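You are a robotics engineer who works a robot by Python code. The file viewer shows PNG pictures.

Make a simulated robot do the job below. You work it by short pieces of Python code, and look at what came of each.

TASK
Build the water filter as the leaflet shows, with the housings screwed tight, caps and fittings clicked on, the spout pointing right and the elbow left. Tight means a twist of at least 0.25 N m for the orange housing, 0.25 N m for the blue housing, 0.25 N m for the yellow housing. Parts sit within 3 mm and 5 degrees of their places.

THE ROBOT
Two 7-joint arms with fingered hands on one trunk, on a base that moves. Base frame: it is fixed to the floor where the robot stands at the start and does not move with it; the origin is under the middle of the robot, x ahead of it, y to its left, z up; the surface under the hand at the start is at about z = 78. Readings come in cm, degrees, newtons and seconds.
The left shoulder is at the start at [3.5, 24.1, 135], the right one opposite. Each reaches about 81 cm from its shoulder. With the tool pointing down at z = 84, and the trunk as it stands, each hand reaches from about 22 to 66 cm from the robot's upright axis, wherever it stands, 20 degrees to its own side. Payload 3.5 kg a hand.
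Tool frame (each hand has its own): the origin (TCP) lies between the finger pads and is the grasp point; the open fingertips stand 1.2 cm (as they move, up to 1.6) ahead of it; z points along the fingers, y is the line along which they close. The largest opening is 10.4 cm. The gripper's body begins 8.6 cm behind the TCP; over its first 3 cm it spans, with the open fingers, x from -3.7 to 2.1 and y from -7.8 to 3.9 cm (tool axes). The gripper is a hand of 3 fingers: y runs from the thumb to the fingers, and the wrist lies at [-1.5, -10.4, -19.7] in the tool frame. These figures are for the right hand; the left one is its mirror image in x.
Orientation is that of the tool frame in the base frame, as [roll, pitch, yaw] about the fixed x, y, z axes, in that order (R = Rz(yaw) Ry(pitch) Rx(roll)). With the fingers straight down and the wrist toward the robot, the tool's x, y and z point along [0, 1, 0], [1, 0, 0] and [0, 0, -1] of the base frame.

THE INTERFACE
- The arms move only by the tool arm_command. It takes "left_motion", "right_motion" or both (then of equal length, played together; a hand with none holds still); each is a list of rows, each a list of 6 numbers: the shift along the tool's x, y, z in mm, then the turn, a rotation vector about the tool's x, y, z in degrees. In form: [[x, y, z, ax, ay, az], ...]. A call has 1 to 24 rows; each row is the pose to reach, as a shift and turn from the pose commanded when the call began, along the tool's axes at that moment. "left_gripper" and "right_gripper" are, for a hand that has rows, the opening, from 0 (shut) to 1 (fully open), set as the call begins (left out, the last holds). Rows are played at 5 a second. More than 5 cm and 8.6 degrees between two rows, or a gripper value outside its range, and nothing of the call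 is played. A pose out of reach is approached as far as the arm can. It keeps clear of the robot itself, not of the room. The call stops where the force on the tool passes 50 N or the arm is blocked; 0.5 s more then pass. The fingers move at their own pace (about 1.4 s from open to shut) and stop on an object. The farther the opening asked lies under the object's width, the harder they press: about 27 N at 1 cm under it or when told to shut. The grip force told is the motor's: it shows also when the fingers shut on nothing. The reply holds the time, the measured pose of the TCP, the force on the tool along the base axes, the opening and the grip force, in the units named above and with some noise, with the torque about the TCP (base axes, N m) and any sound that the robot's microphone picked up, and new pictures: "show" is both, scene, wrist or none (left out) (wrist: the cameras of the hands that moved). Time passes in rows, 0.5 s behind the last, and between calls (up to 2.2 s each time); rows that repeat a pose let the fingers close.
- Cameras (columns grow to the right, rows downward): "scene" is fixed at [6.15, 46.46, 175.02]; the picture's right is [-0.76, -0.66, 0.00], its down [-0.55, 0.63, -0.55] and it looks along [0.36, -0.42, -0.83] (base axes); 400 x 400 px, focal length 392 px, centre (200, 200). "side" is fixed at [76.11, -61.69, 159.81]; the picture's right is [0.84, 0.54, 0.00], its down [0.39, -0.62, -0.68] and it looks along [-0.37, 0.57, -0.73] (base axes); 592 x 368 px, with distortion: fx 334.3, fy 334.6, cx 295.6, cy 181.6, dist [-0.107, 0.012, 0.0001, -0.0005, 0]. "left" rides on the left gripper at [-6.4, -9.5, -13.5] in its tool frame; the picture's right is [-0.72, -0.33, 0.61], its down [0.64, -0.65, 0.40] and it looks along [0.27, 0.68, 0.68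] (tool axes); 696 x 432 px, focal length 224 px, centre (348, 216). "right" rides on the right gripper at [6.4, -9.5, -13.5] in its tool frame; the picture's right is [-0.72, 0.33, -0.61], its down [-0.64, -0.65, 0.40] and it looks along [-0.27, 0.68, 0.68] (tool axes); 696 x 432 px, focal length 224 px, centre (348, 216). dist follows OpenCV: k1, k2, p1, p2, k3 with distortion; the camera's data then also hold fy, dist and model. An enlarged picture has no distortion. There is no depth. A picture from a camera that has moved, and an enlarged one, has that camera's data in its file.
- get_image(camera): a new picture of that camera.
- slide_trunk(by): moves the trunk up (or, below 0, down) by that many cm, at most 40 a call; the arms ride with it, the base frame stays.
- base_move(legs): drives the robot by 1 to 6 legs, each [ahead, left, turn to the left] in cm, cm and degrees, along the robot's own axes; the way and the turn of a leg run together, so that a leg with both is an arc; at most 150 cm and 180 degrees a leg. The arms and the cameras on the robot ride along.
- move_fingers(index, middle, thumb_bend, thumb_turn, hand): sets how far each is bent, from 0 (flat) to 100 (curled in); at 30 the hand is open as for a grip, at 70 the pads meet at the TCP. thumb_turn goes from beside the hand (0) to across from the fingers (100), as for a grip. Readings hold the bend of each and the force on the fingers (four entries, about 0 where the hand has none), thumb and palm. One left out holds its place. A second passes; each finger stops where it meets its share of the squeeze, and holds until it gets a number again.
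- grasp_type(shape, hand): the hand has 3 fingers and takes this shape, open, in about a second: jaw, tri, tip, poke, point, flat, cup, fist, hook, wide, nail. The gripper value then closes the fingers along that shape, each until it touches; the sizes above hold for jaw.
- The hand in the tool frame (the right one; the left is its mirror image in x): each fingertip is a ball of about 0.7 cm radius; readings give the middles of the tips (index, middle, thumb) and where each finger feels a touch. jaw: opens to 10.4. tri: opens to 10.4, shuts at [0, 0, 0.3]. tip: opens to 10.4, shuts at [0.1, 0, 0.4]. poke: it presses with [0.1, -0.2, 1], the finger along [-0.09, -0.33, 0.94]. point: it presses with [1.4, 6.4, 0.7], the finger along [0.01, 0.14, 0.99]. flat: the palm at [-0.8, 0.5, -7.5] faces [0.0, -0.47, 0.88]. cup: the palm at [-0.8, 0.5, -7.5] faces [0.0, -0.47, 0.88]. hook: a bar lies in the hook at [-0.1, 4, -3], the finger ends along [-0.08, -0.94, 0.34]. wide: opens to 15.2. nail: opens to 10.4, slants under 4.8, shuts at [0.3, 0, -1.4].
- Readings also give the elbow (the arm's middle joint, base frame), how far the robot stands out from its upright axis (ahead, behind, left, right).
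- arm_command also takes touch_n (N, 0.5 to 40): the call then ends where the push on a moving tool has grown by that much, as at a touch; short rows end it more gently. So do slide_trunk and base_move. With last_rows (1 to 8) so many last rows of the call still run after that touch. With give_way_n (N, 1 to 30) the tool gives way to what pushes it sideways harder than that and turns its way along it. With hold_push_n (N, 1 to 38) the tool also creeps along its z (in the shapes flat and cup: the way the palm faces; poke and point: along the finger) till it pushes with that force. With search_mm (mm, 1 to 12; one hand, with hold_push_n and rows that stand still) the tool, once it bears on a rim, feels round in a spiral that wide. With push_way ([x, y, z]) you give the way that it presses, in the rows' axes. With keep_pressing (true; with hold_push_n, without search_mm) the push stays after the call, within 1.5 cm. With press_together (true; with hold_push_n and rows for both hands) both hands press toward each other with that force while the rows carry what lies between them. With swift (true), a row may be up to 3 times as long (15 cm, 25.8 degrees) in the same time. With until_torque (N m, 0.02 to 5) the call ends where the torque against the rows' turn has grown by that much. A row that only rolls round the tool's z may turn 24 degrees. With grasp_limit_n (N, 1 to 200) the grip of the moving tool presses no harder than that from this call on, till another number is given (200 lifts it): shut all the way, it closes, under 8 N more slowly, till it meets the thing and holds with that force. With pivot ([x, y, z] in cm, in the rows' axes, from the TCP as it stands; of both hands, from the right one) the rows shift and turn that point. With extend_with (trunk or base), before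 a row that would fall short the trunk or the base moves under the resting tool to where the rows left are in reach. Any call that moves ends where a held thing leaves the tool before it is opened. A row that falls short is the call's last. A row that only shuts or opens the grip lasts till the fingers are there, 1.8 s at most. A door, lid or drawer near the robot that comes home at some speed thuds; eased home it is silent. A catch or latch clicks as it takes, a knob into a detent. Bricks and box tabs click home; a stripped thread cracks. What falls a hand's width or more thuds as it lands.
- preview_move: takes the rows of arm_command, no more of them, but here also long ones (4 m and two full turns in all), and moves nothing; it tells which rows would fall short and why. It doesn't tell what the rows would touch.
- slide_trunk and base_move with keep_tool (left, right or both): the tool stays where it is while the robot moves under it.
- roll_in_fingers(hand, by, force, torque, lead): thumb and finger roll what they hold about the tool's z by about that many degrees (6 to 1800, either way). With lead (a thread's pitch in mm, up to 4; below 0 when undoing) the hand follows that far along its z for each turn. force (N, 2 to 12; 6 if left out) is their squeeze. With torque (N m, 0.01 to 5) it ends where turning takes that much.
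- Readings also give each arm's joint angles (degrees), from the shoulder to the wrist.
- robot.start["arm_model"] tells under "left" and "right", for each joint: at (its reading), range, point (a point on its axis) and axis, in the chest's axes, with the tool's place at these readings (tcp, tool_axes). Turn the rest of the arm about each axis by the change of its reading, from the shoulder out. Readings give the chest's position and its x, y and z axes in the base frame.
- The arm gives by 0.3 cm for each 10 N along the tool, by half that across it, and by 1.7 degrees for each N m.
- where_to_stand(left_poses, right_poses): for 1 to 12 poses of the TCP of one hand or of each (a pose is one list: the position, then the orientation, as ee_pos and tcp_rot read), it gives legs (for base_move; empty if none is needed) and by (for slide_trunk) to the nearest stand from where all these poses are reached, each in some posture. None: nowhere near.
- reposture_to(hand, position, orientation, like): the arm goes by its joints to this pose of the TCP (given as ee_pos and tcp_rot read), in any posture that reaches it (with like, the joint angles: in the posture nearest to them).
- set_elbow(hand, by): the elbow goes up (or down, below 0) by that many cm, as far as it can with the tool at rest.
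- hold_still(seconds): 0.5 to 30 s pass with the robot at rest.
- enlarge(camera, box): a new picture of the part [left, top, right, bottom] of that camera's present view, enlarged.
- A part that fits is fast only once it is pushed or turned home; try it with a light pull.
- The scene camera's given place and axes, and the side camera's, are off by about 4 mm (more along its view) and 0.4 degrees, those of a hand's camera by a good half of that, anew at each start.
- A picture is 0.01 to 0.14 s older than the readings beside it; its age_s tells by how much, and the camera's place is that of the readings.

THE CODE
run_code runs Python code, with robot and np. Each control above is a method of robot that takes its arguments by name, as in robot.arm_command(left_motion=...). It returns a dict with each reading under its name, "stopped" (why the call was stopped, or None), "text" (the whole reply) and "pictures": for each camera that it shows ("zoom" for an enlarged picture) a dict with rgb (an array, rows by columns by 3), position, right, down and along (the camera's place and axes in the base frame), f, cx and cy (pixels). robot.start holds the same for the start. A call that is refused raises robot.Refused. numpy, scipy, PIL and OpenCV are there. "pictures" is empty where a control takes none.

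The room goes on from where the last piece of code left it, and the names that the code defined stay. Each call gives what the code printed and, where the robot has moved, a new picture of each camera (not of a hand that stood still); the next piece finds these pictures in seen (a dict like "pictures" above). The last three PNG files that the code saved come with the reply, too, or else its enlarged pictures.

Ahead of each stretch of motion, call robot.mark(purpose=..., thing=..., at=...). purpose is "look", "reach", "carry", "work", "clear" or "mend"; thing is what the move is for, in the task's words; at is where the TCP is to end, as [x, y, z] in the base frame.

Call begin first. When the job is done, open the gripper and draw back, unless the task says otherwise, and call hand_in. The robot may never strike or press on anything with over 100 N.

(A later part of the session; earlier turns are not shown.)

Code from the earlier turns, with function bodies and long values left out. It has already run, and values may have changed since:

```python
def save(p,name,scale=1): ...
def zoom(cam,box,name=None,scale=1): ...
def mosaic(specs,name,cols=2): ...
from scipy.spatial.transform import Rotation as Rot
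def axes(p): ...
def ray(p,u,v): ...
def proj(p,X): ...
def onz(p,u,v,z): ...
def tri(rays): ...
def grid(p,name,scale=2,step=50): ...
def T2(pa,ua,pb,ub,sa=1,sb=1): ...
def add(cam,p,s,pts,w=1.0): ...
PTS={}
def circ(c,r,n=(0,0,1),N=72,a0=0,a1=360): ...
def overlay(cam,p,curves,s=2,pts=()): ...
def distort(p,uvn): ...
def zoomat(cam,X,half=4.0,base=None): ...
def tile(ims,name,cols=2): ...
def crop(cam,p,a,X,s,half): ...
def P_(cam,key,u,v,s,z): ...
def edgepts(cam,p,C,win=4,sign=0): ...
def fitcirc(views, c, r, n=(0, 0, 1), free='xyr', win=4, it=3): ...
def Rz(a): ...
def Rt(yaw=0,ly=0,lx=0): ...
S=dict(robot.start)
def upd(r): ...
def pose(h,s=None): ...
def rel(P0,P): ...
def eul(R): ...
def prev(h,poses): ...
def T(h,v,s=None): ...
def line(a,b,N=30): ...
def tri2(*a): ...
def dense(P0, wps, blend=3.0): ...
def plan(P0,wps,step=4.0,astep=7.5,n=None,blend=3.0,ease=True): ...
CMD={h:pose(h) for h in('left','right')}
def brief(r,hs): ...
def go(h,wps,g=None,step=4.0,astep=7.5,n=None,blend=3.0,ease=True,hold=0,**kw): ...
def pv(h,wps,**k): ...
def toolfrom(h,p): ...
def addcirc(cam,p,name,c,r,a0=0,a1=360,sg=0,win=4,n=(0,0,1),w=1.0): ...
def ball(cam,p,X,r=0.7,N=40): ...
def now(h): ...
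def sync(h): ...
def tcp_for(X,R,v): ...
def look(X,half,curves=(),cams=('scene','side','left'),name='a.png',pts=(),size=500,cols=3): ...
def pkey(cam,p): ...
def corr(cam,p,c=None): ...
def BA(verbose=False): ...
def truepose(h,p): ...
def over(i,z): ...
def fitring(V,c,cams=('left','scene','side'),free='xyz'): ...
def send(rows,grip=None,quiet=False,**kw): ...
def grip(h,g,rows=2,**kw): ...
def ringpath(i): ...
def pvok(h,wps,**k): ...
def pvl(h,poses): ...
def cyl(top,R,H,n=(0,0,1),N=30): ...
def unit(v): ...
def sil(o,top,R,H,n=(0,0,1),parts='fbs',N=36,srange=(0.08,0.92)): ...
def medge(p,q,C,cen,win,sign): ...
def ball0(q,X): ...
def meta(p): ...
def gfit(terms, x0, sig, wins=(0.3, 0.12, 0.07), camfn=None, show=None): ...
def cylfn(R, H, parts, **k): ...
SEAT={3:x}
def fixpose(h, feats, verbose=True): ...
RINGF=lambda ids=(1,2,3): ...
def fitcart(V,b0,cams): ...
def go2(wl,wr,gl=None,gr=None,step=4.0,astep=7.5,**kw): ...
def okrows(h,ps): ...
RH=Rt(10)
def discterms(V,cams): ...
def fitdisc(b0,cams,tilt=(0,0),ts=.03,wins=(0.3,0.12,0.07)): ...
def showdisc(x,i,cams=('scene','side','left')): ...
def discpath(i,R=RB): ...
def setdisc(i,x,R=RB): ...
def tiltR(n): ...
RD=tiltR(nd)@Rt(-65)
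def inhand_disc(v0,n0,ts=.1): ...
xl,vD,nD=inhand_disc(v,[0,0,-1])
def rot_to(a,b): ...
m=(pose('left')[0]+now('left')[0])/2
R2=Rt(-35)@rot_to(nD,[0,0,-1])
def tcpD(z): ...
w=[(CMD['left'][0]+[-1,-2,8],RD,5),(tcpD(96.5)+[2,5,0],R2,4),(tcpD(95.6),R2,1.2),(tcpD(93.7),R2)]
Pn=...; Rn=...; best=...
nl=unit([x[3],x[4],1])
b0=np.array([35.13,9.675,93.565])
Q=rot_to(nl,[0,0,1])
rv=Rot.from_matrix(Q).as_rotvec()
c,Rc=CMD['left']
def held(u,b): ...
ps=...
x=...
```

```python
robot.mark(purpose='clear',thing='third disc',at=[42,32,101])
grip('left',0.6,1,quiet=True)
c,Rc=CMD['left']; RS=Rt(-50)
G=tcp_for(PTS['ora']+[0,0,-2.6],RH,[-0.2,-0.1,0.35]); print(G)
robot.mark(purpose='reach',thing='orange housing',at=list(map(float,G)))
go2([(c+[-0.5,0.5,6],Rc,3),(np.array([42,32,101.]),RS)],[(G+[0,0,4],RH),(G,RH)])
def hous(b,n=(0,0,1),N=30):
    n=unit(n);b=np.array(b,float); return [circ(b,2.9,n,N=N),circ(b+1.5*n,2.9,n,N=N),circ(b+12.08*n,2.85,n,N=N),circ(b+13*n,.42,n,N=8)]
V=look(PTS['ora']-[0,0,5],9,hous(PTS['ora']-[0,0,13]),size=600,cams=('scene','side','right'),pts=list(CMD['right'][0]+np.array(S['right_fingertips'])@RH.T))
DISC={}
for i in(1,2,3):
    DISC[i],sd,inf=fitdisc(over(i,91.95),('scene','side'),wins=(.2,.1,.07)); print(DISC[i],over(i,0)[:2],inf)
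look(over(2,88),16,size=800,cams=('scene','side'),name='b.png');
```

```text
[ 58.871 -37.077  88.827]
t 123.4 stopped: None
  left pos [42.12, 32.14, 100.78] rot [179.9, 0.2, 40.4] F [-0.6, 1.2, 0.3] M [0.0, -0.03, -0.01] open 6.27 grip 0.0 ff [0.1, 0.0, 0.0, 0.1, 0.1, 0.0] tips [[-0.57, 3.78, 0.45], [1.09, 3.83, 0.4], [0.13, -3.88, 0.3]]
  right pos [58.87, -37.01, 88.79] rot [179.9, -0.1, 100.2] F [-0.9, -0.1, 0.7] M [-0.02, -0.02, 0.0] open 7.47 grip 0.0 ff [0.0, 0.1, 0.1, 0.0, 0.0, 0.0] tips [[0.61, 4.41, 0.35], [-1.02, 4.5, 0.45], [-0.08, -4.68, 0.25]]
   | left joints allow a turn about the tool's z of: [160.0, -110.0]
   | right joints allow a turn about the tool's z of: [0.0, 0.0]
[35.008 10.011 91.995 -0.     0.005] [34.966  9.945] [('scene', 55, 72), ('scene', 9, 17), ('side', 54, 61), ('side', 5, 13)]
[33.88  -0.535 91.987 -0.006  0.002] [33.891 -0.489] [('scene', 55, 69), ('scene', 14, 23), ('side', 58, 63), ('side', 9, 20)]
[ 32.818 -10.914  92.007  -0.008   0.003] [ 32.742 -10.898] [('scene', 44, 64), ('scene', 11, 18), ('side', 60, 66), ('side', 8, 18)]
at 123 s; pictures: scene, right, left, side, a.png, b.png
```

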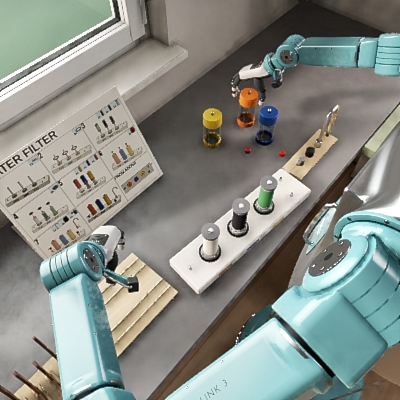

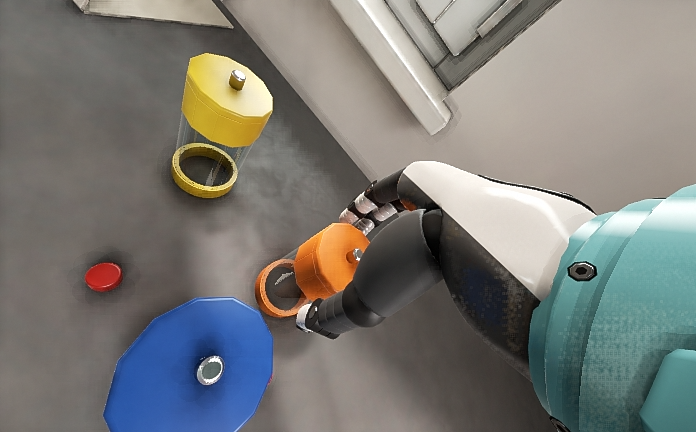

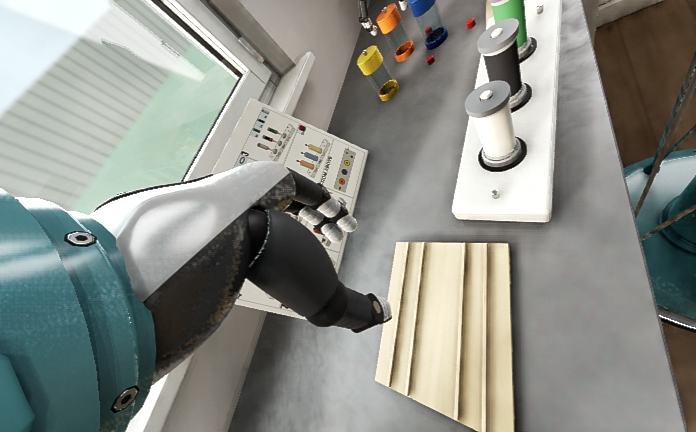

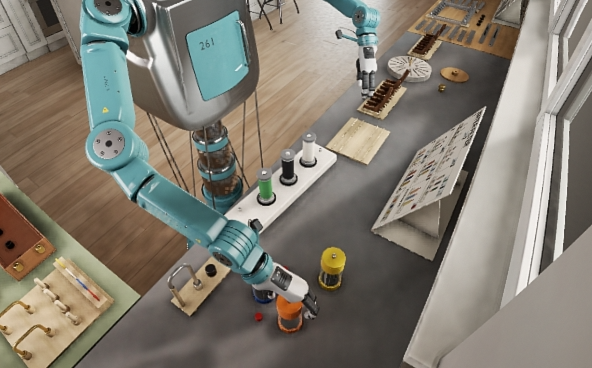

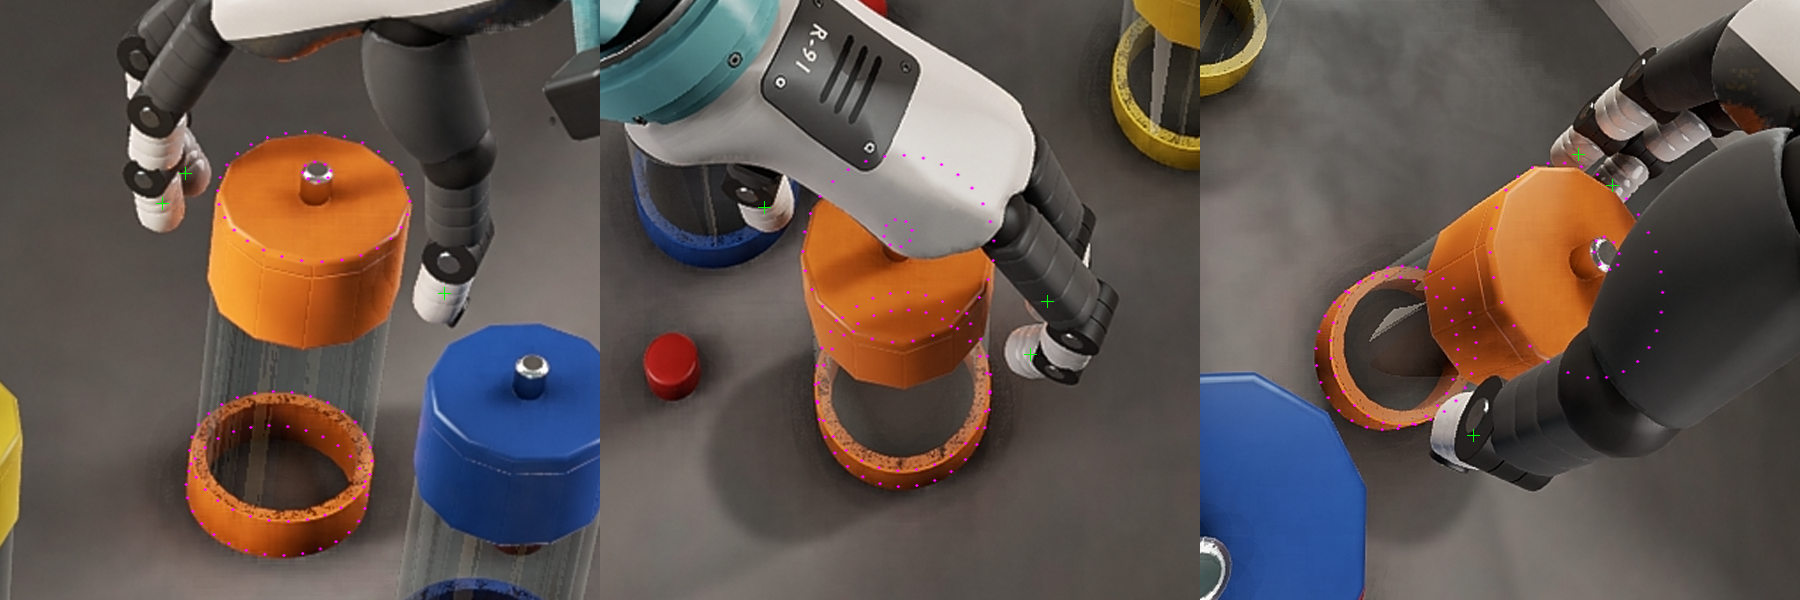

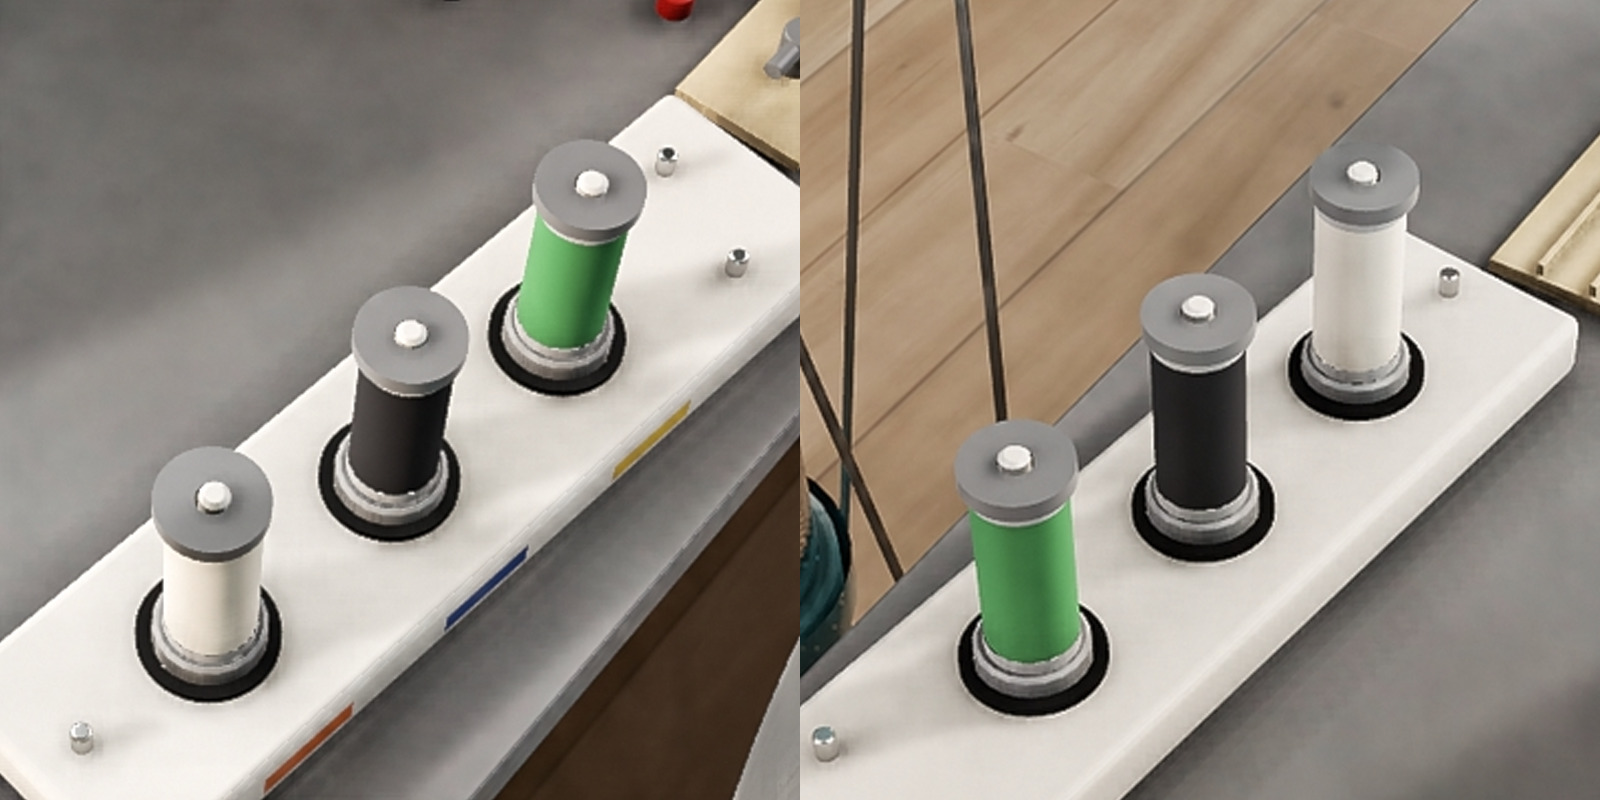

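```python
r=grip('right',0.0,2,grasp_limit_n=22); print(S['right_joint angles'])
def fithous(b0,cams,tilt=(0,0),wins=(.35,.15,.07),V=None,ts=.03):
    T_=[]
    for c in cams:
        pb=zoomat(c,np.array(b0)+[0,0,1],4.5); pt=zoomat(c,np.array(b0)+[0,0,11.5],4.5)
        def foot(x,o):
            n=unit([x[3],x[4],1]); t=x[:3]+1.5*n
            return sil(o,t,2.9,1.5,n,'b')+sil(o,t,2.9,1.5,n,'s',N=6,srange=(.2,.8)),t-.75*n
        def head(x,o):
            n=unit([x[3],x[4],1]); t=x[:3]+12.05*n
            return sil(o,t,2.83,3.3,n,'f')+sil(o,t,2.84,3.3,n,'s',N=10,srange=(.15,.9)),t-1.6*n
        def nip(x,o):
            n=unit([x[3],x[4],1]); t=x[:3]+12.93*n
            return sil(o,t,.41,.85,n,'fbs',N=8,srange=(.2,.8)),t-.4*n
        T_+=[(c,pb,foot,0),(c,pt,head,0),(c,pt,nip,0)]
    return gfit(T_,[*b0,*tilt],[.3,.3,.3,ts,ts],wins=wins)
x,sd,inf=fithous(PTS['ora']-[0,0,13],('scene','side')); print(x,sd,inf,PTS['ora'])
vH=RH.T@(x[:3]-CMD['right'][0]); print('bottom in tool (chain)',vH)
def tcpH(b,R): return np.array(b,float)-R@vH
c=CMD['right'][0]
for y1 in(60,80,100):
    R=Rt(y1)
    ps=[(c+[0,0,z],RH) for z in(.2,.5,1,2,4,14)]+[(tcpH(over(1,95.5)+[8,-16,0],Rt(y1*.7)),Rt(y1*.7)),(tcpH(over(1,95),R),R),(tcpH(over(1,83),R),R)]+[(tcpH(over(1,83),Rt(a)),Rt(a)) for a in range(y1-20,-61,-20)]
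    print(y1,len(ps),pvl('right',ps))
```

```text
t 125.1 stopped: None
  right pos [58.87, -37.02, 88.8] rot [179.9, 0.0, 100.2] F [-0.5, 0.1, 0.7] M [0.01, 0.0, -0.01] open 4.77 grip 21.6 ff [12.5, 7.4, 0.0, 0.1, 18.9, 0.0] tips [[0.62, 3.06, 0.39], [-1.22, 3.12, 0.33], [0.05, -3.39, 0.29]]
   | left_mean force: [0.06, 0.05, -0.27]
   | right_mean force: [-0.08, 0.06, -0.02]
   | right_touch: [[0.56, 2.64, 0.37], [-0.93, 2.74, 0.44], [-0.15, -2.9, 0.28]]
   | right joints allow a turn about the tool's z of: [0.0, 0.0]
[50.5, 39.1, -61.7, 50.2, 68.8, -33.0, -4.9]
[ 58.782 -37.334  77.902   0.008  -0.018] [0.005 0.005 0.007 0.001 0.001] [('scene', 48, 48), ('scene', 20, 49), ('scene', 13, 29), ('side', 48, 48), ('side', 18, 33), ('side', 7, 8)] [ 58.808 -37.292  91.077]
bottom in tool (chain) [-0.237 -0.133 10.925]
60 15 right hand would fall short: row 15 (row 15: the arm would meet the robot's body; short by 0.0 cm and 10.0 degrees; the last pose is in reach with the trunk moved by -5.0 cm; with extend_with the robot looks for a place from which the rows are in reach)
80 16 right hand would fall short: row 16 (row 16: the arm would meet the robot's body; short by 0.1 cm and 16.0 degrees; the last pose is in reach with the trunk moved by -5.0 cm; with extend_with the robot looks for a place from which the rows are in reach)
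100 17 right hand would fall short: row 17 (row 17: the arm would meet the robot's body; short by 0.1 cm and 19.0 degrees; the last pose is in reach with the trunk moved by -5.0 cm; with extend_with the robot looks for a place from which the rows are in reach)
at 125 s; pictures: scene, right, side, 616_zoom.png, 618_zoom.png, 620_zoom.png
```

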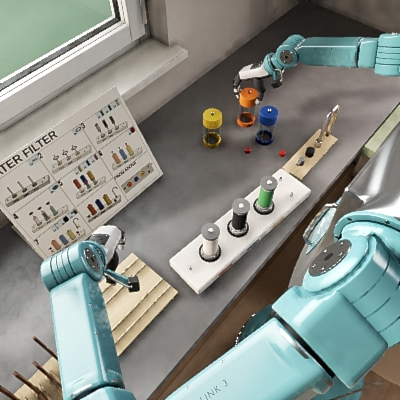

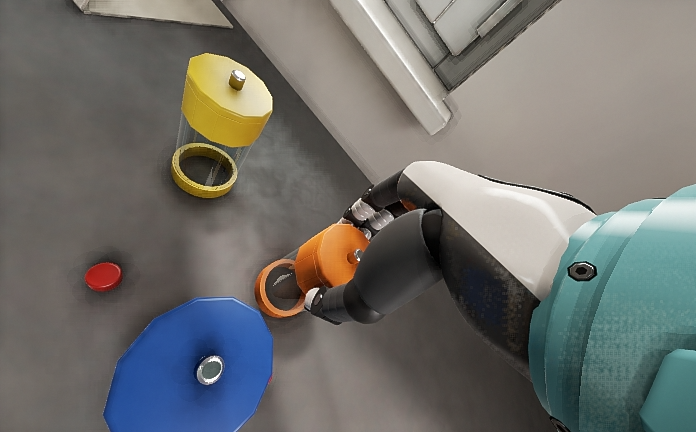

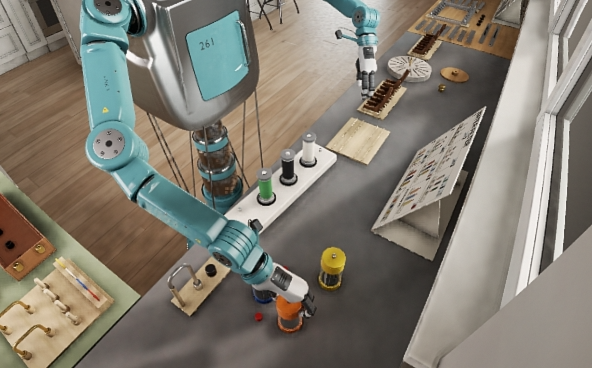

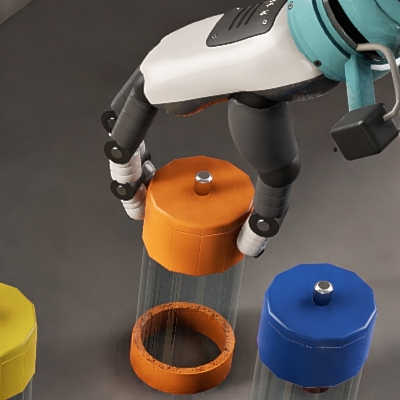

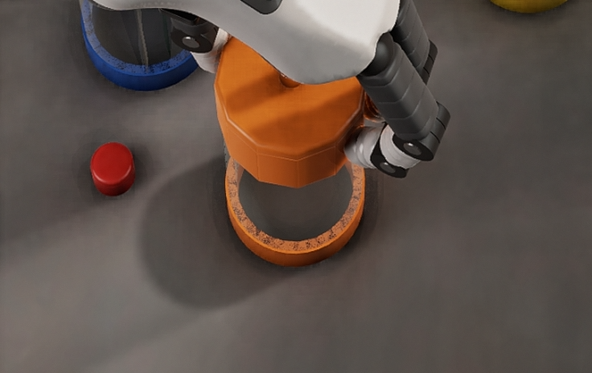

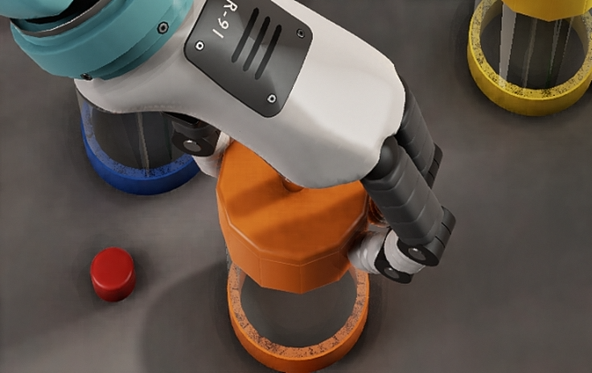

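```python
vH=np.array([-0.2,-0.15,10.76])
def houspath(i,y1,mid):
    c,Rc=CMD['right']; R=Rt(y1); Rm=Rt(y1*.65)
    return [(c+[-1,0,15],Rc,5),(tcpH(mid,Rm),Rm,8),(tcpH(over(i,95.3),R),R,1.2),(tcpH(over(i,93.7),R),R)]
for y1 in(120,110,100):
    w=houspath(1,y1,[44,-10,96]); ps=plan(CMD['right'],w,astep=8.2)
    R=Rt(y1)
    t=pvl('right',ps[::2]+[(tcpH(over(1,83),R),R)]+[(tcpH(over(1,83),Rt(a)),Rt(a)) for a in range(y1-20,-31,-20)]); print(y1,len(ps),t)
    if t.startswith('every') and okrows('right',ps): break
robot.mark(purpose='carry',thing='orange housing',at=list(map(float,tcpH(over(1,83),R))))
Y1=y1
send({'right':ps})
fixpose('right',RINGF()); fixpose('left',RINGF())
x,sd,inf=fithous(over(1,93.7),('scene','side','right','left')); print(x,sd,inf,over(1,0))
V=look(over(1,98),10,hous(x[:3],[x[3],x[4],1])+[circ(DISC[1][:3]+[0,0,.8],2.25,N=24)],size=600,cams=('scene','side','right','left'),cols=2)
print(S['right_joint angles'],S['right_elbow'])
```

```text
120 20 every row is in reach
t 129.5 stopped: None
  right pos [34.41, 10.03, 104.4] rot [-179.9, -0.2, -149.9] F [-0.4, -0.2, -1.6] M [0.03, 0.01, -0.01] open 4.41 grip 21.6 ff [11.3, 9.1, 0.0, 0.1, 20.2, 0.1] tips [[0.66, 2.72, 0.48], [-1.28, 3.15, 0.4], [-0.03, -3.19, 0.3]]
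   | right_touch: [[0.58, 2.47, 0.39], [-1.19, 2.83, 0.39], [-0.09, -2.81, 0.25]]
   | right joints allow a turn about the tool's z of: [180.0, -70.0]
cam offset [ 0.147  0.087 -0.031 -0.029  0.052 -0.033] sd [0.041 0.04  0.021] [(46, 56), (39, 49)] tcp-cmd [-0.203 -0.104 -0.251] rot [-0.092  0.061  0.159]
cam offset [ 0.094 -0.192 -0.065  0.051 -0.02   0.052] sd [0.037 0.016 0.046] [(56, 56), (25, 33), (27, 28)] tcp-cmd [ 0.173 -0.249 -0.066] rot [-0.046  0.021  0.234]
[34.714  9.799 93.591  0.038  0.039] [0.004 0.006 0.005 0.001 0.001] [('scene', 42, 45), ('scene', 11, 24), ('scene', 7, 19), ('side', 32, 46), ('side', 25, 46), ('side', 4, 12), ('right', 21, 48), ('right', 12, 15), ('right', 5, 13), ('left', 47, 48), ('left', 10, 11), ('left', 0, 0)] [34.966  9.945  0.   ]
[66.1, 5.7, -76.5, 84.6, 90.0, -71.9, -48.8] [30.89, -24.25, 122.07]
at 130 s; pictures: scene, right, side, a.png
```

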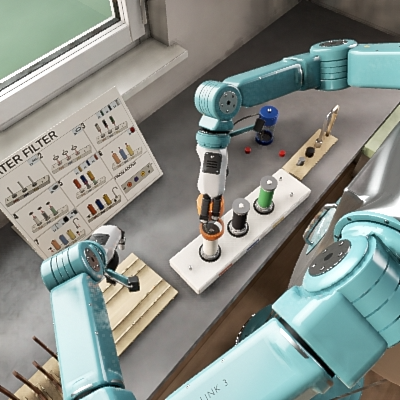

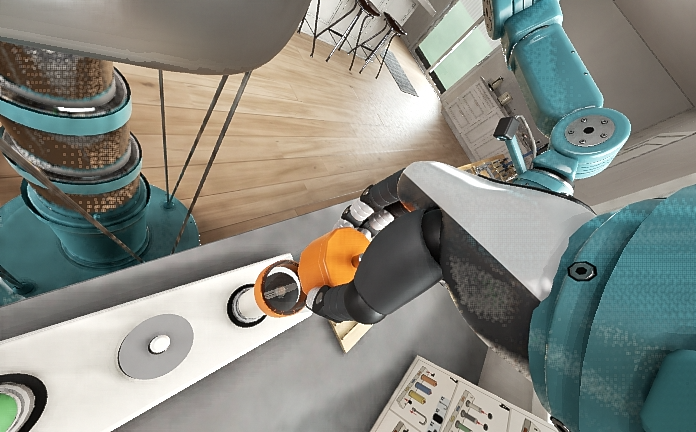

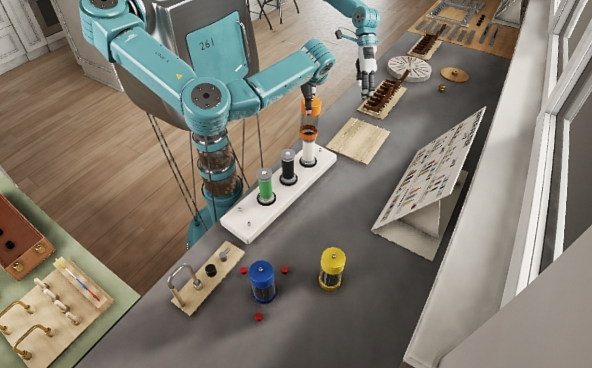

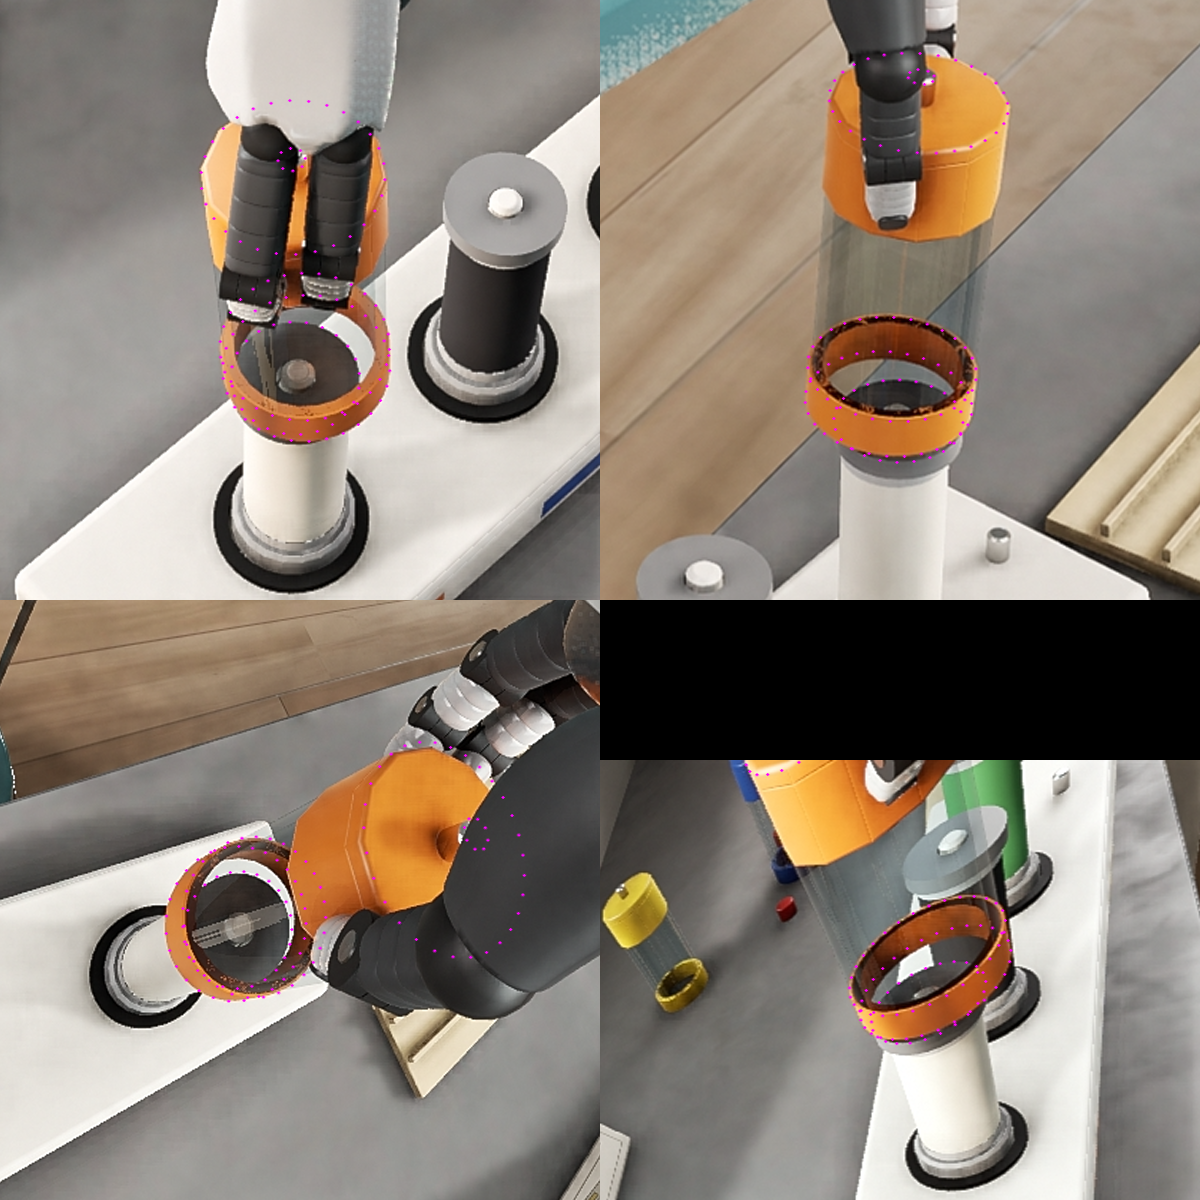

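```python
x1=x.copy()
fixpose('right',RINGF()); fixpose('left',RINGF())
x,sd,inf=fithous(x1[:3],('scene','side','right','left'),tilt=x1[3:],wins=(.25,.12,.07)); print(x,sd,inf,over(1,0))
for cams in(('scene','side'),('side','left'),('scene','left'),('right','side')): print(cams,fithous(x[:3],cams,tilt=x[3:],wins=(.15,.07))[0])
V=look(over(1,94),5,hous(x[:3],[x[3],x[4],1])+[circ(DISC[1][:3]+[0,0,.8],2.25,N=24),circ(x[:3]+1.5*unit([x[3],x[4],1]),2.4,[x[3],x[4],1],N=30)],size=450,cams=('scene','side','right','left'),cols=4)
```

```text
cam offset [ 0.147  0.087 -0.033 -0.028  0.05  -0.033] sd [0.041 0.04  0.021] [(46, 55), (39, 49)] tcp-cmd [-0.204 -0.104 -0.253] rot [-0.093  0.062  0.16 ]
cam offset [ 0.094 -0.192 -0.065  0.052 -0.02   0.052] sd [0.037 0.016 0.046] [(56, 56), (25, 33), (27, 28)] tcp-cmd [ 0.173 -0.249 -0.066] rot [-0.047  0.022  0.233]
[34.714  9.795 93.59   0.038  0.041] [0.004 0.006 0.005 0.001 0.001] [('scene', 42, 44), ('scene', 7, 24), ('scene', 10, 14), ('side', 34, 44), ('side', 25, 46), ('side', 4, 11), ('right', 20, 48), ('right', 9, 19), ('right', 8, 13), ('left', 47, 48), ('left', 11, 11), ('left', 0, 0)] [34.966  9.945  0.   ]
('scene', 'side') [34.72   9.8   93.6    0.039  0.039]
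('side', 'left') [34.713  9.808 93.593  0.039  0.04 ]
('scene', 'left') [34.709  9.804 93.57   0.042  0.028]
('right', 'side') [34.736  9.766 93.592  0.038  0.053]
at 130 s; pictures: a.png
```

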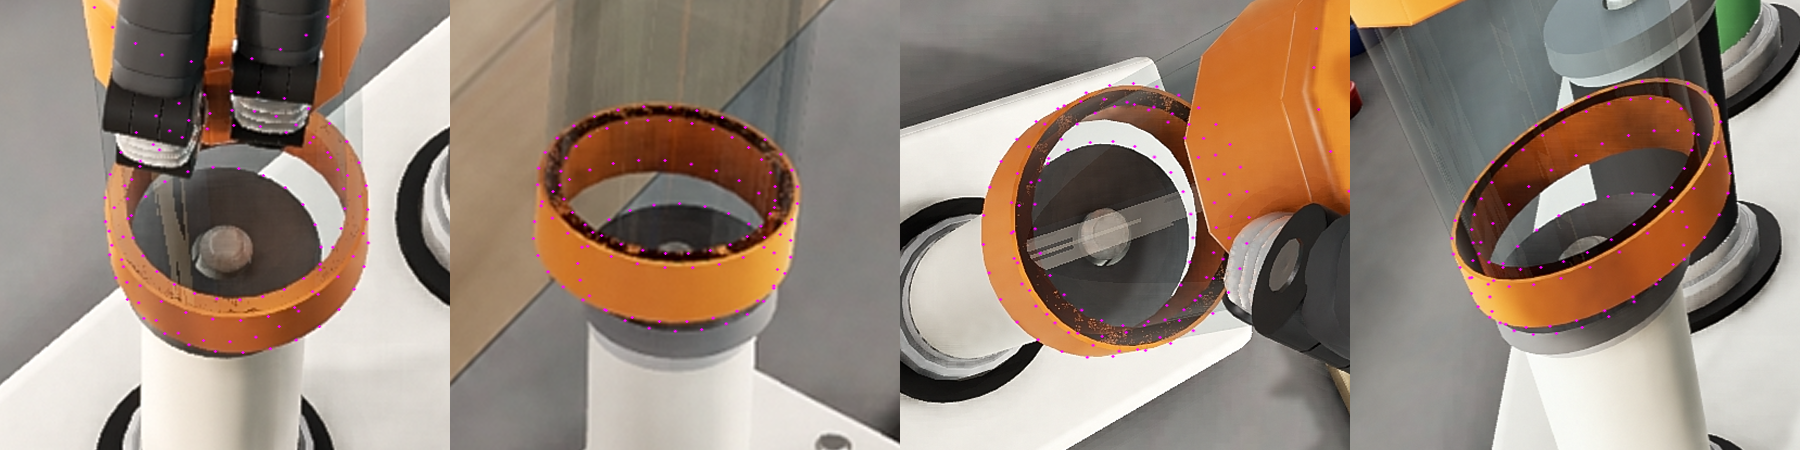

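```python
def lowerhous(i,x,zend=81.9,tn=5):
    b0=x[:3].copy(); rv=Rot.from_matrix(rot_to([x[3],x[4],1],[0,0,1])).as_rotvec(); c,Rc=CMD['right']
    def held(u,b):
        Qu=Rot.from_rotvec(rv*u).as_matrix(); return (np.array(b)+Qu@(c-b0),Qu@Rc)
    e=np.array([*(DISC[i][:2]-over(i,0)[:2])*.6,0])
    ps=[held(1,over(i,93.45)+e)]+[held(1,over(i,z)+e) for z in(93.1,92.5,91.8)]+[held(1,over(i,z)+e*(z-83)/9) for z in np.linspace(90.5,84,6)]+[held(1,over(i,z)) for z in(83.3,82.8,82.3,zend)]
    assert okrows('right',ps)
    r=send({'right':ps},touch_n=tn)
    z=CMD['right'][0][2]-ps[-1][0][2]+zend; print('bottom z',z); return z
z=lowerhous(1,x)
x,sd,inf=fithous(over(1,z),('scene','side','left')); print(x,sd,inf,over(1,0))
V=look(over(1,88),9,hous(x[:3],[x[3],x[4],1]),size=600,cams=('scene','side','left'))
```

```text
t 135.0 stopped: stopped in row 14 (right hand): the force on the tool changed by as much as was asked; the commanded pose now lies on the row's line, as far along as the tool got
  right pos [34.25, 9.77, 93.61] rot [179.2, 2.8, -150.0] F [-0.2, 0.5, 1.5] M [-0.1, -0.09, 0.01] open 4.46 grip 22.2 ff [12.2, 9.8, 0.0, 0.1, 21.5, 0.0] tips [[0.66, 2.72, 0.48], [-1.28, 3.15, 0.4], [0.12, -3.29, 0.38]]
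   | right_touch: [[0.61, 2.5, 0.36], [-1.06, 2.71, 0.36], [0.04, -2.83, 0.26]]
   | right joints allow a turn about the tool's z of: [120.0, -60.0]
   | stopped in row 14 (right hand): the force on the tool changed by as much as was asked; the commanded pose now lies on the row's line, as far along as the tool got
bottom z 82.6475
[34.939  9.973 82.662 -0.001  0.003] [0.006 0.006 0.006 0.001 0.001] [('scene', 36, 44), ('scene', 12, 24), ('scene', 1, 4), ('side', 35, 45), ('side', 17, 40), ('side', 2, 20), ('left', 10, 21), ('left', 12, 37), ('left', 14, 23)] [34.966  9.945  0.   ]
at 135 s; pictures: scene, right, side, a.png
```

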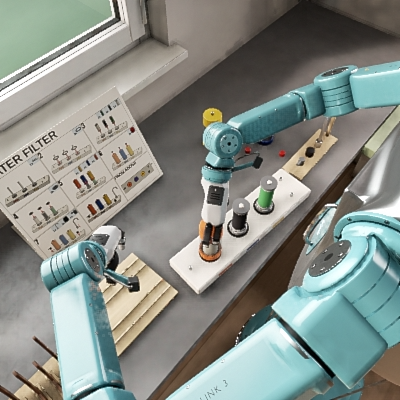

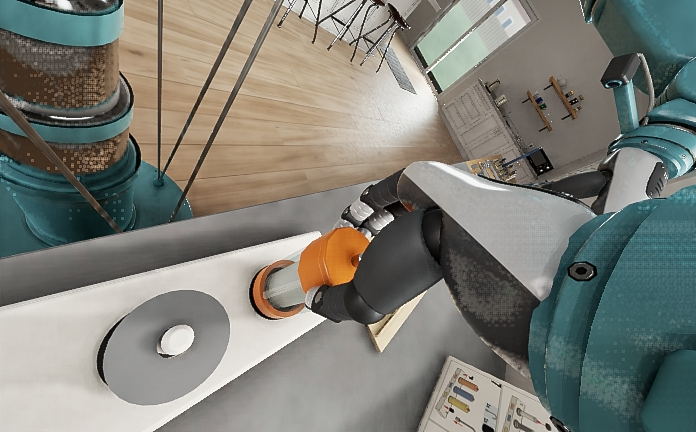

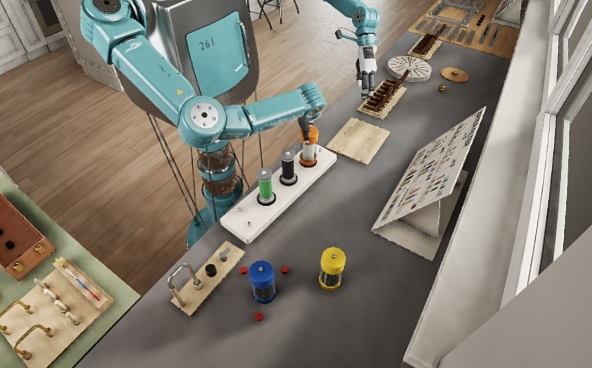

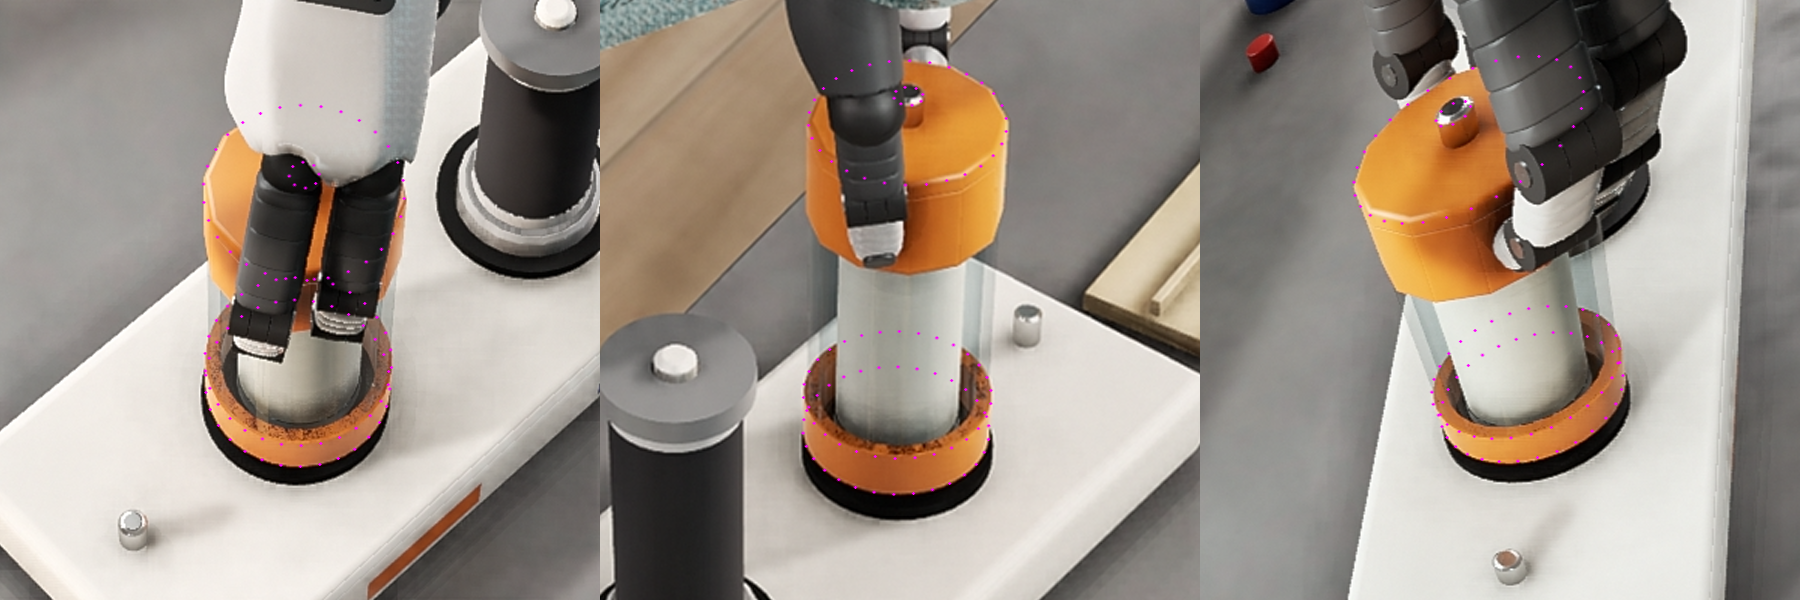

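```python
def turnrows(h,axis,angles,dz=0.0):
    c,Rc=CMD[h]; a3=np.array([axis[0],axis[1],0.0]); tot=angles[-1]
    return [(a3+Rz(-a)@(c-a3)+[0,0,dz*a/tot],Rz(-a)@Rc) for a in angles]
def yawof(h): R=CMD[h][1]; return np.degrees(np.arctan2(R[1,1],R[0,1]))
def stroke(i,deg,step=8.2,tq=0.15,push=5,**kw):
    n=int(np.ceil(deg/step)); y0=yawof('right')
    ps=turnrows('right',AX[i],list(np.linspace(0,deg,n+1)[1:]))
    assert okrows('right',ps)
    r=send({'right':ps},hold_push_n=push,push_way=[float(v) for v in CMD['right'][1].T@np.array([0,0,-1.])],until_torque=tq,**kw)
    print('turned',y0-yawof('right'),'z',CMD['right'][0][2]); return r
def platecheck():
    out=[]
    for i in(2,3):
        V={c:zoomat(c,over(i,82),5) for c in('scene','side')}
        xx,sd,inf=gfit([(c,V[c],cylfn(2.99,0.45,'b'),1) for c in V],SEAT[i],[.3,.3,.002]); out.append((np.round(xx-SEAT[i],2)[:2],[a[1] for a in inf]))
    print('ring shifts',out)
AX={1:over(1,0)[:2]}
robot.mark(purpose='work',thing='orange housing',at=list(map(float,CMD['right'][0])))
r=stroke(1,135)
platecheck()
x,sd,inf=fithous(over(1,82.5),('scene','side','left')); print(x,inf)
V=look(over(1,88),9,hous(x[:3],[x[3],x[4],1]),size=500,cams=('scene','side','left'))
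```

```text
t 139.1 stopped: None
  right pos [34.99, 10.72, 93.41] rot [178.9, 2.3, 75.5] F [4.5, 6.4, 3.2] M [0.05, 0.09, 0.1] open 4.52 grip 22.1 ff [16.1, 11.1, 0.1, 0.0, 20.2, 0.0] tips [[0.62, 2.9, 0.42], [-1.03, 3.12, 0.43], [0.12, -3.29, 0.38]]
   | right_touch: [[0.5, 2.69, 0.35], [-1.0, 2.78, 0.33], [-0.01, -2.73, 0.25]]
   | right joints allow a turn about the tool's z of: [0.0, -170.0]
   | the right upper arm leant on something, up to 9 N
turned 134.99999999999997 z 93.4151836573701
ring shifts [(array([ 0.  , -0.01]), [12, 36]), (array([0.02, 0.  ]), [3, 36])]
[34.948  9.967 82.573 -0.001  0.003] [('scene', 24, 35), ('scene', 20, 31), ('scene', 4, 7), ('side', 37, 41), ('side', 21, 40), ('side', 2, 22), ('left', 15, 46), ('left', 17, 29), ('left', 14, 20)]
at 139 s; pictures: scene, right, side, a.png
```

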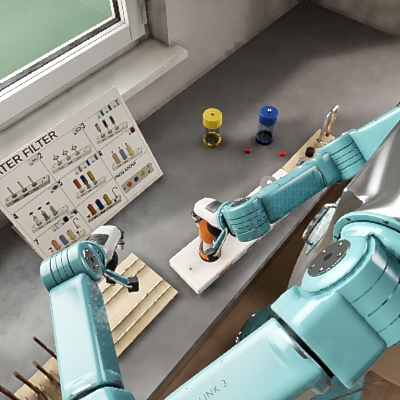

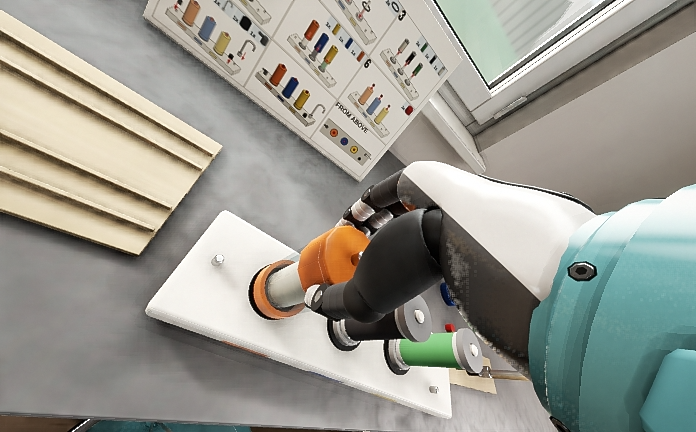

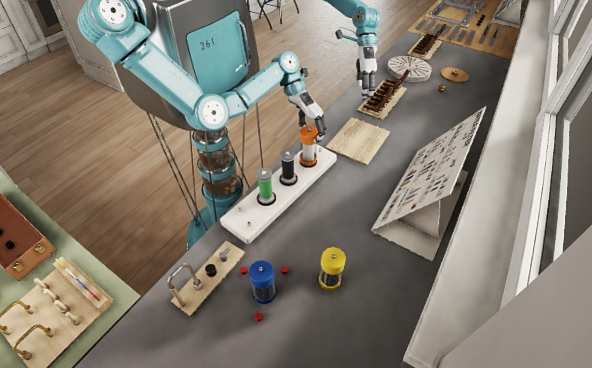

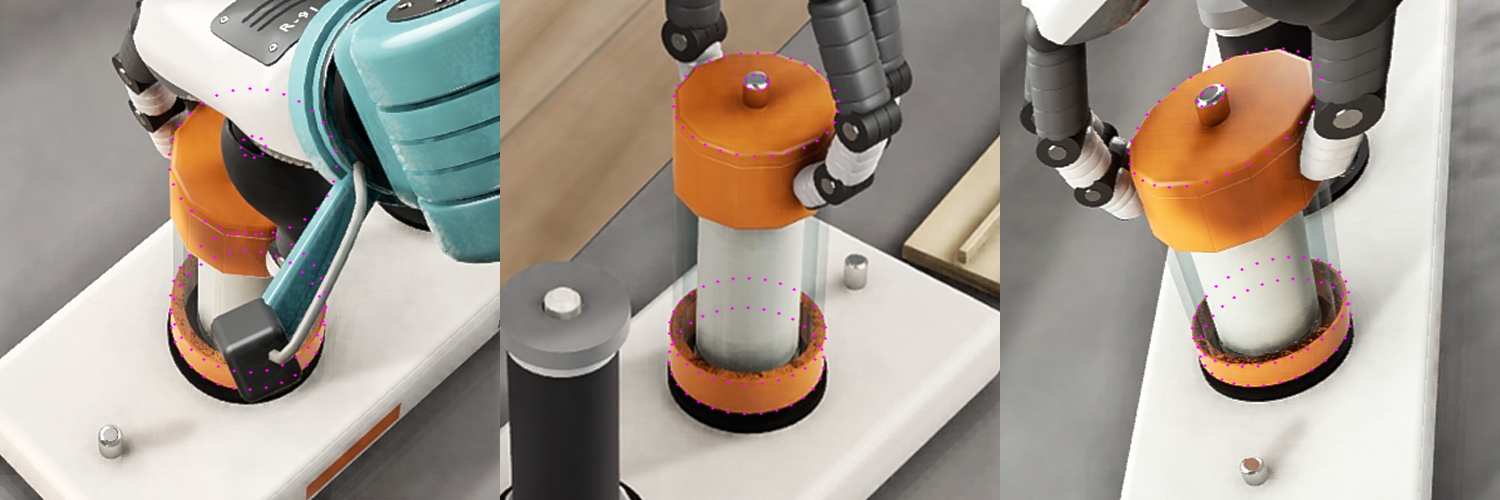

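```python
print(CMD['right'][0],S['right_joint angles'],S['right_elbow'])
def back(i,y1,ztop,off=(0,0),g=0.69):
    c,Rc=CMD['right']; y0=yawof('right')
    P=np.array([*(AX[i]+np.array(off)),ztop-1.35])-Rt(y1)@np.array([-0.2,-0.1,0])
    n=int(np.ceil((y1-y0-6)/20))
    ps=[(c,Rc),(P,Rt(y0+6))]+[(P,Rt(a)) for a in np.linspace(y0+6,y1,n+1)[1:]]
    assert okrows('right',ps)
    return send({'right':ps},{'right':g})
r=back(1,128,94.65+0.15,off=(0.1,0.05))
print(S['right_joint angles'],S['right_elbow'])
x,sd,inf=fithous(over(1,82.5),('scene','side','left')); print(x,inf)
fixpose('right',RINGF())
V=look(over(1,93),6,hous(x[:3],[x[3],x[4],1]),size=500,cams=('scene','side','left'))
```

```text
[35.07  10.421 93.415] [33.0, -12.7, -76.9, 82.2, -11.5, -103.3, 86.3] [18.63, -14.71, 110.56]
t 143.3 stopped: None
  right pos [34.64, 9.92, 93.21] rot [179.6, -0.1, -141.5] F [-0.1, -0.7, -0.2] M [-0.02, -0.02, 0.03] open 7.21 grip 0.1 ff [0.0, 0.0, 0.0, 0.0, 0.0, 0.1] tips [[0.57, 4.29, 0.45], [-0.92, 4.32, 0.46], [0.0, -4.35, 0.28]]
   | right joints allow a turn about the tool's z of: [150.0, -40.0]
   | the right upper arm leant on something, up to 16 N
[62.9, 0.3, -90.4, 64.8, 99.8, -62.4, -73.8] [29.36, -21.32, 120.11]
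[34.934  9.976 82.581  0.005 -0.002] [('scene', 39, 45), ('scene', 24, 29), ('scene', 5, 8), ('side', 37, 44), ('side', 16, 42), ('side', 7, 14), ('left', 10, 31), ('left', 11, 21), ('left', 3, 19)]
cam offset [-0.069  0.189  0.014 -0.003  0.058  0.041] sd [0.03  0.031 0.036] [(44, 49), (41, 48)] tcp-cmd [-0.194 -0.018 -0.5  ] rot [0.423 0.238 0.208]
at 143 s; pictures: scene, right, side, a.png
```

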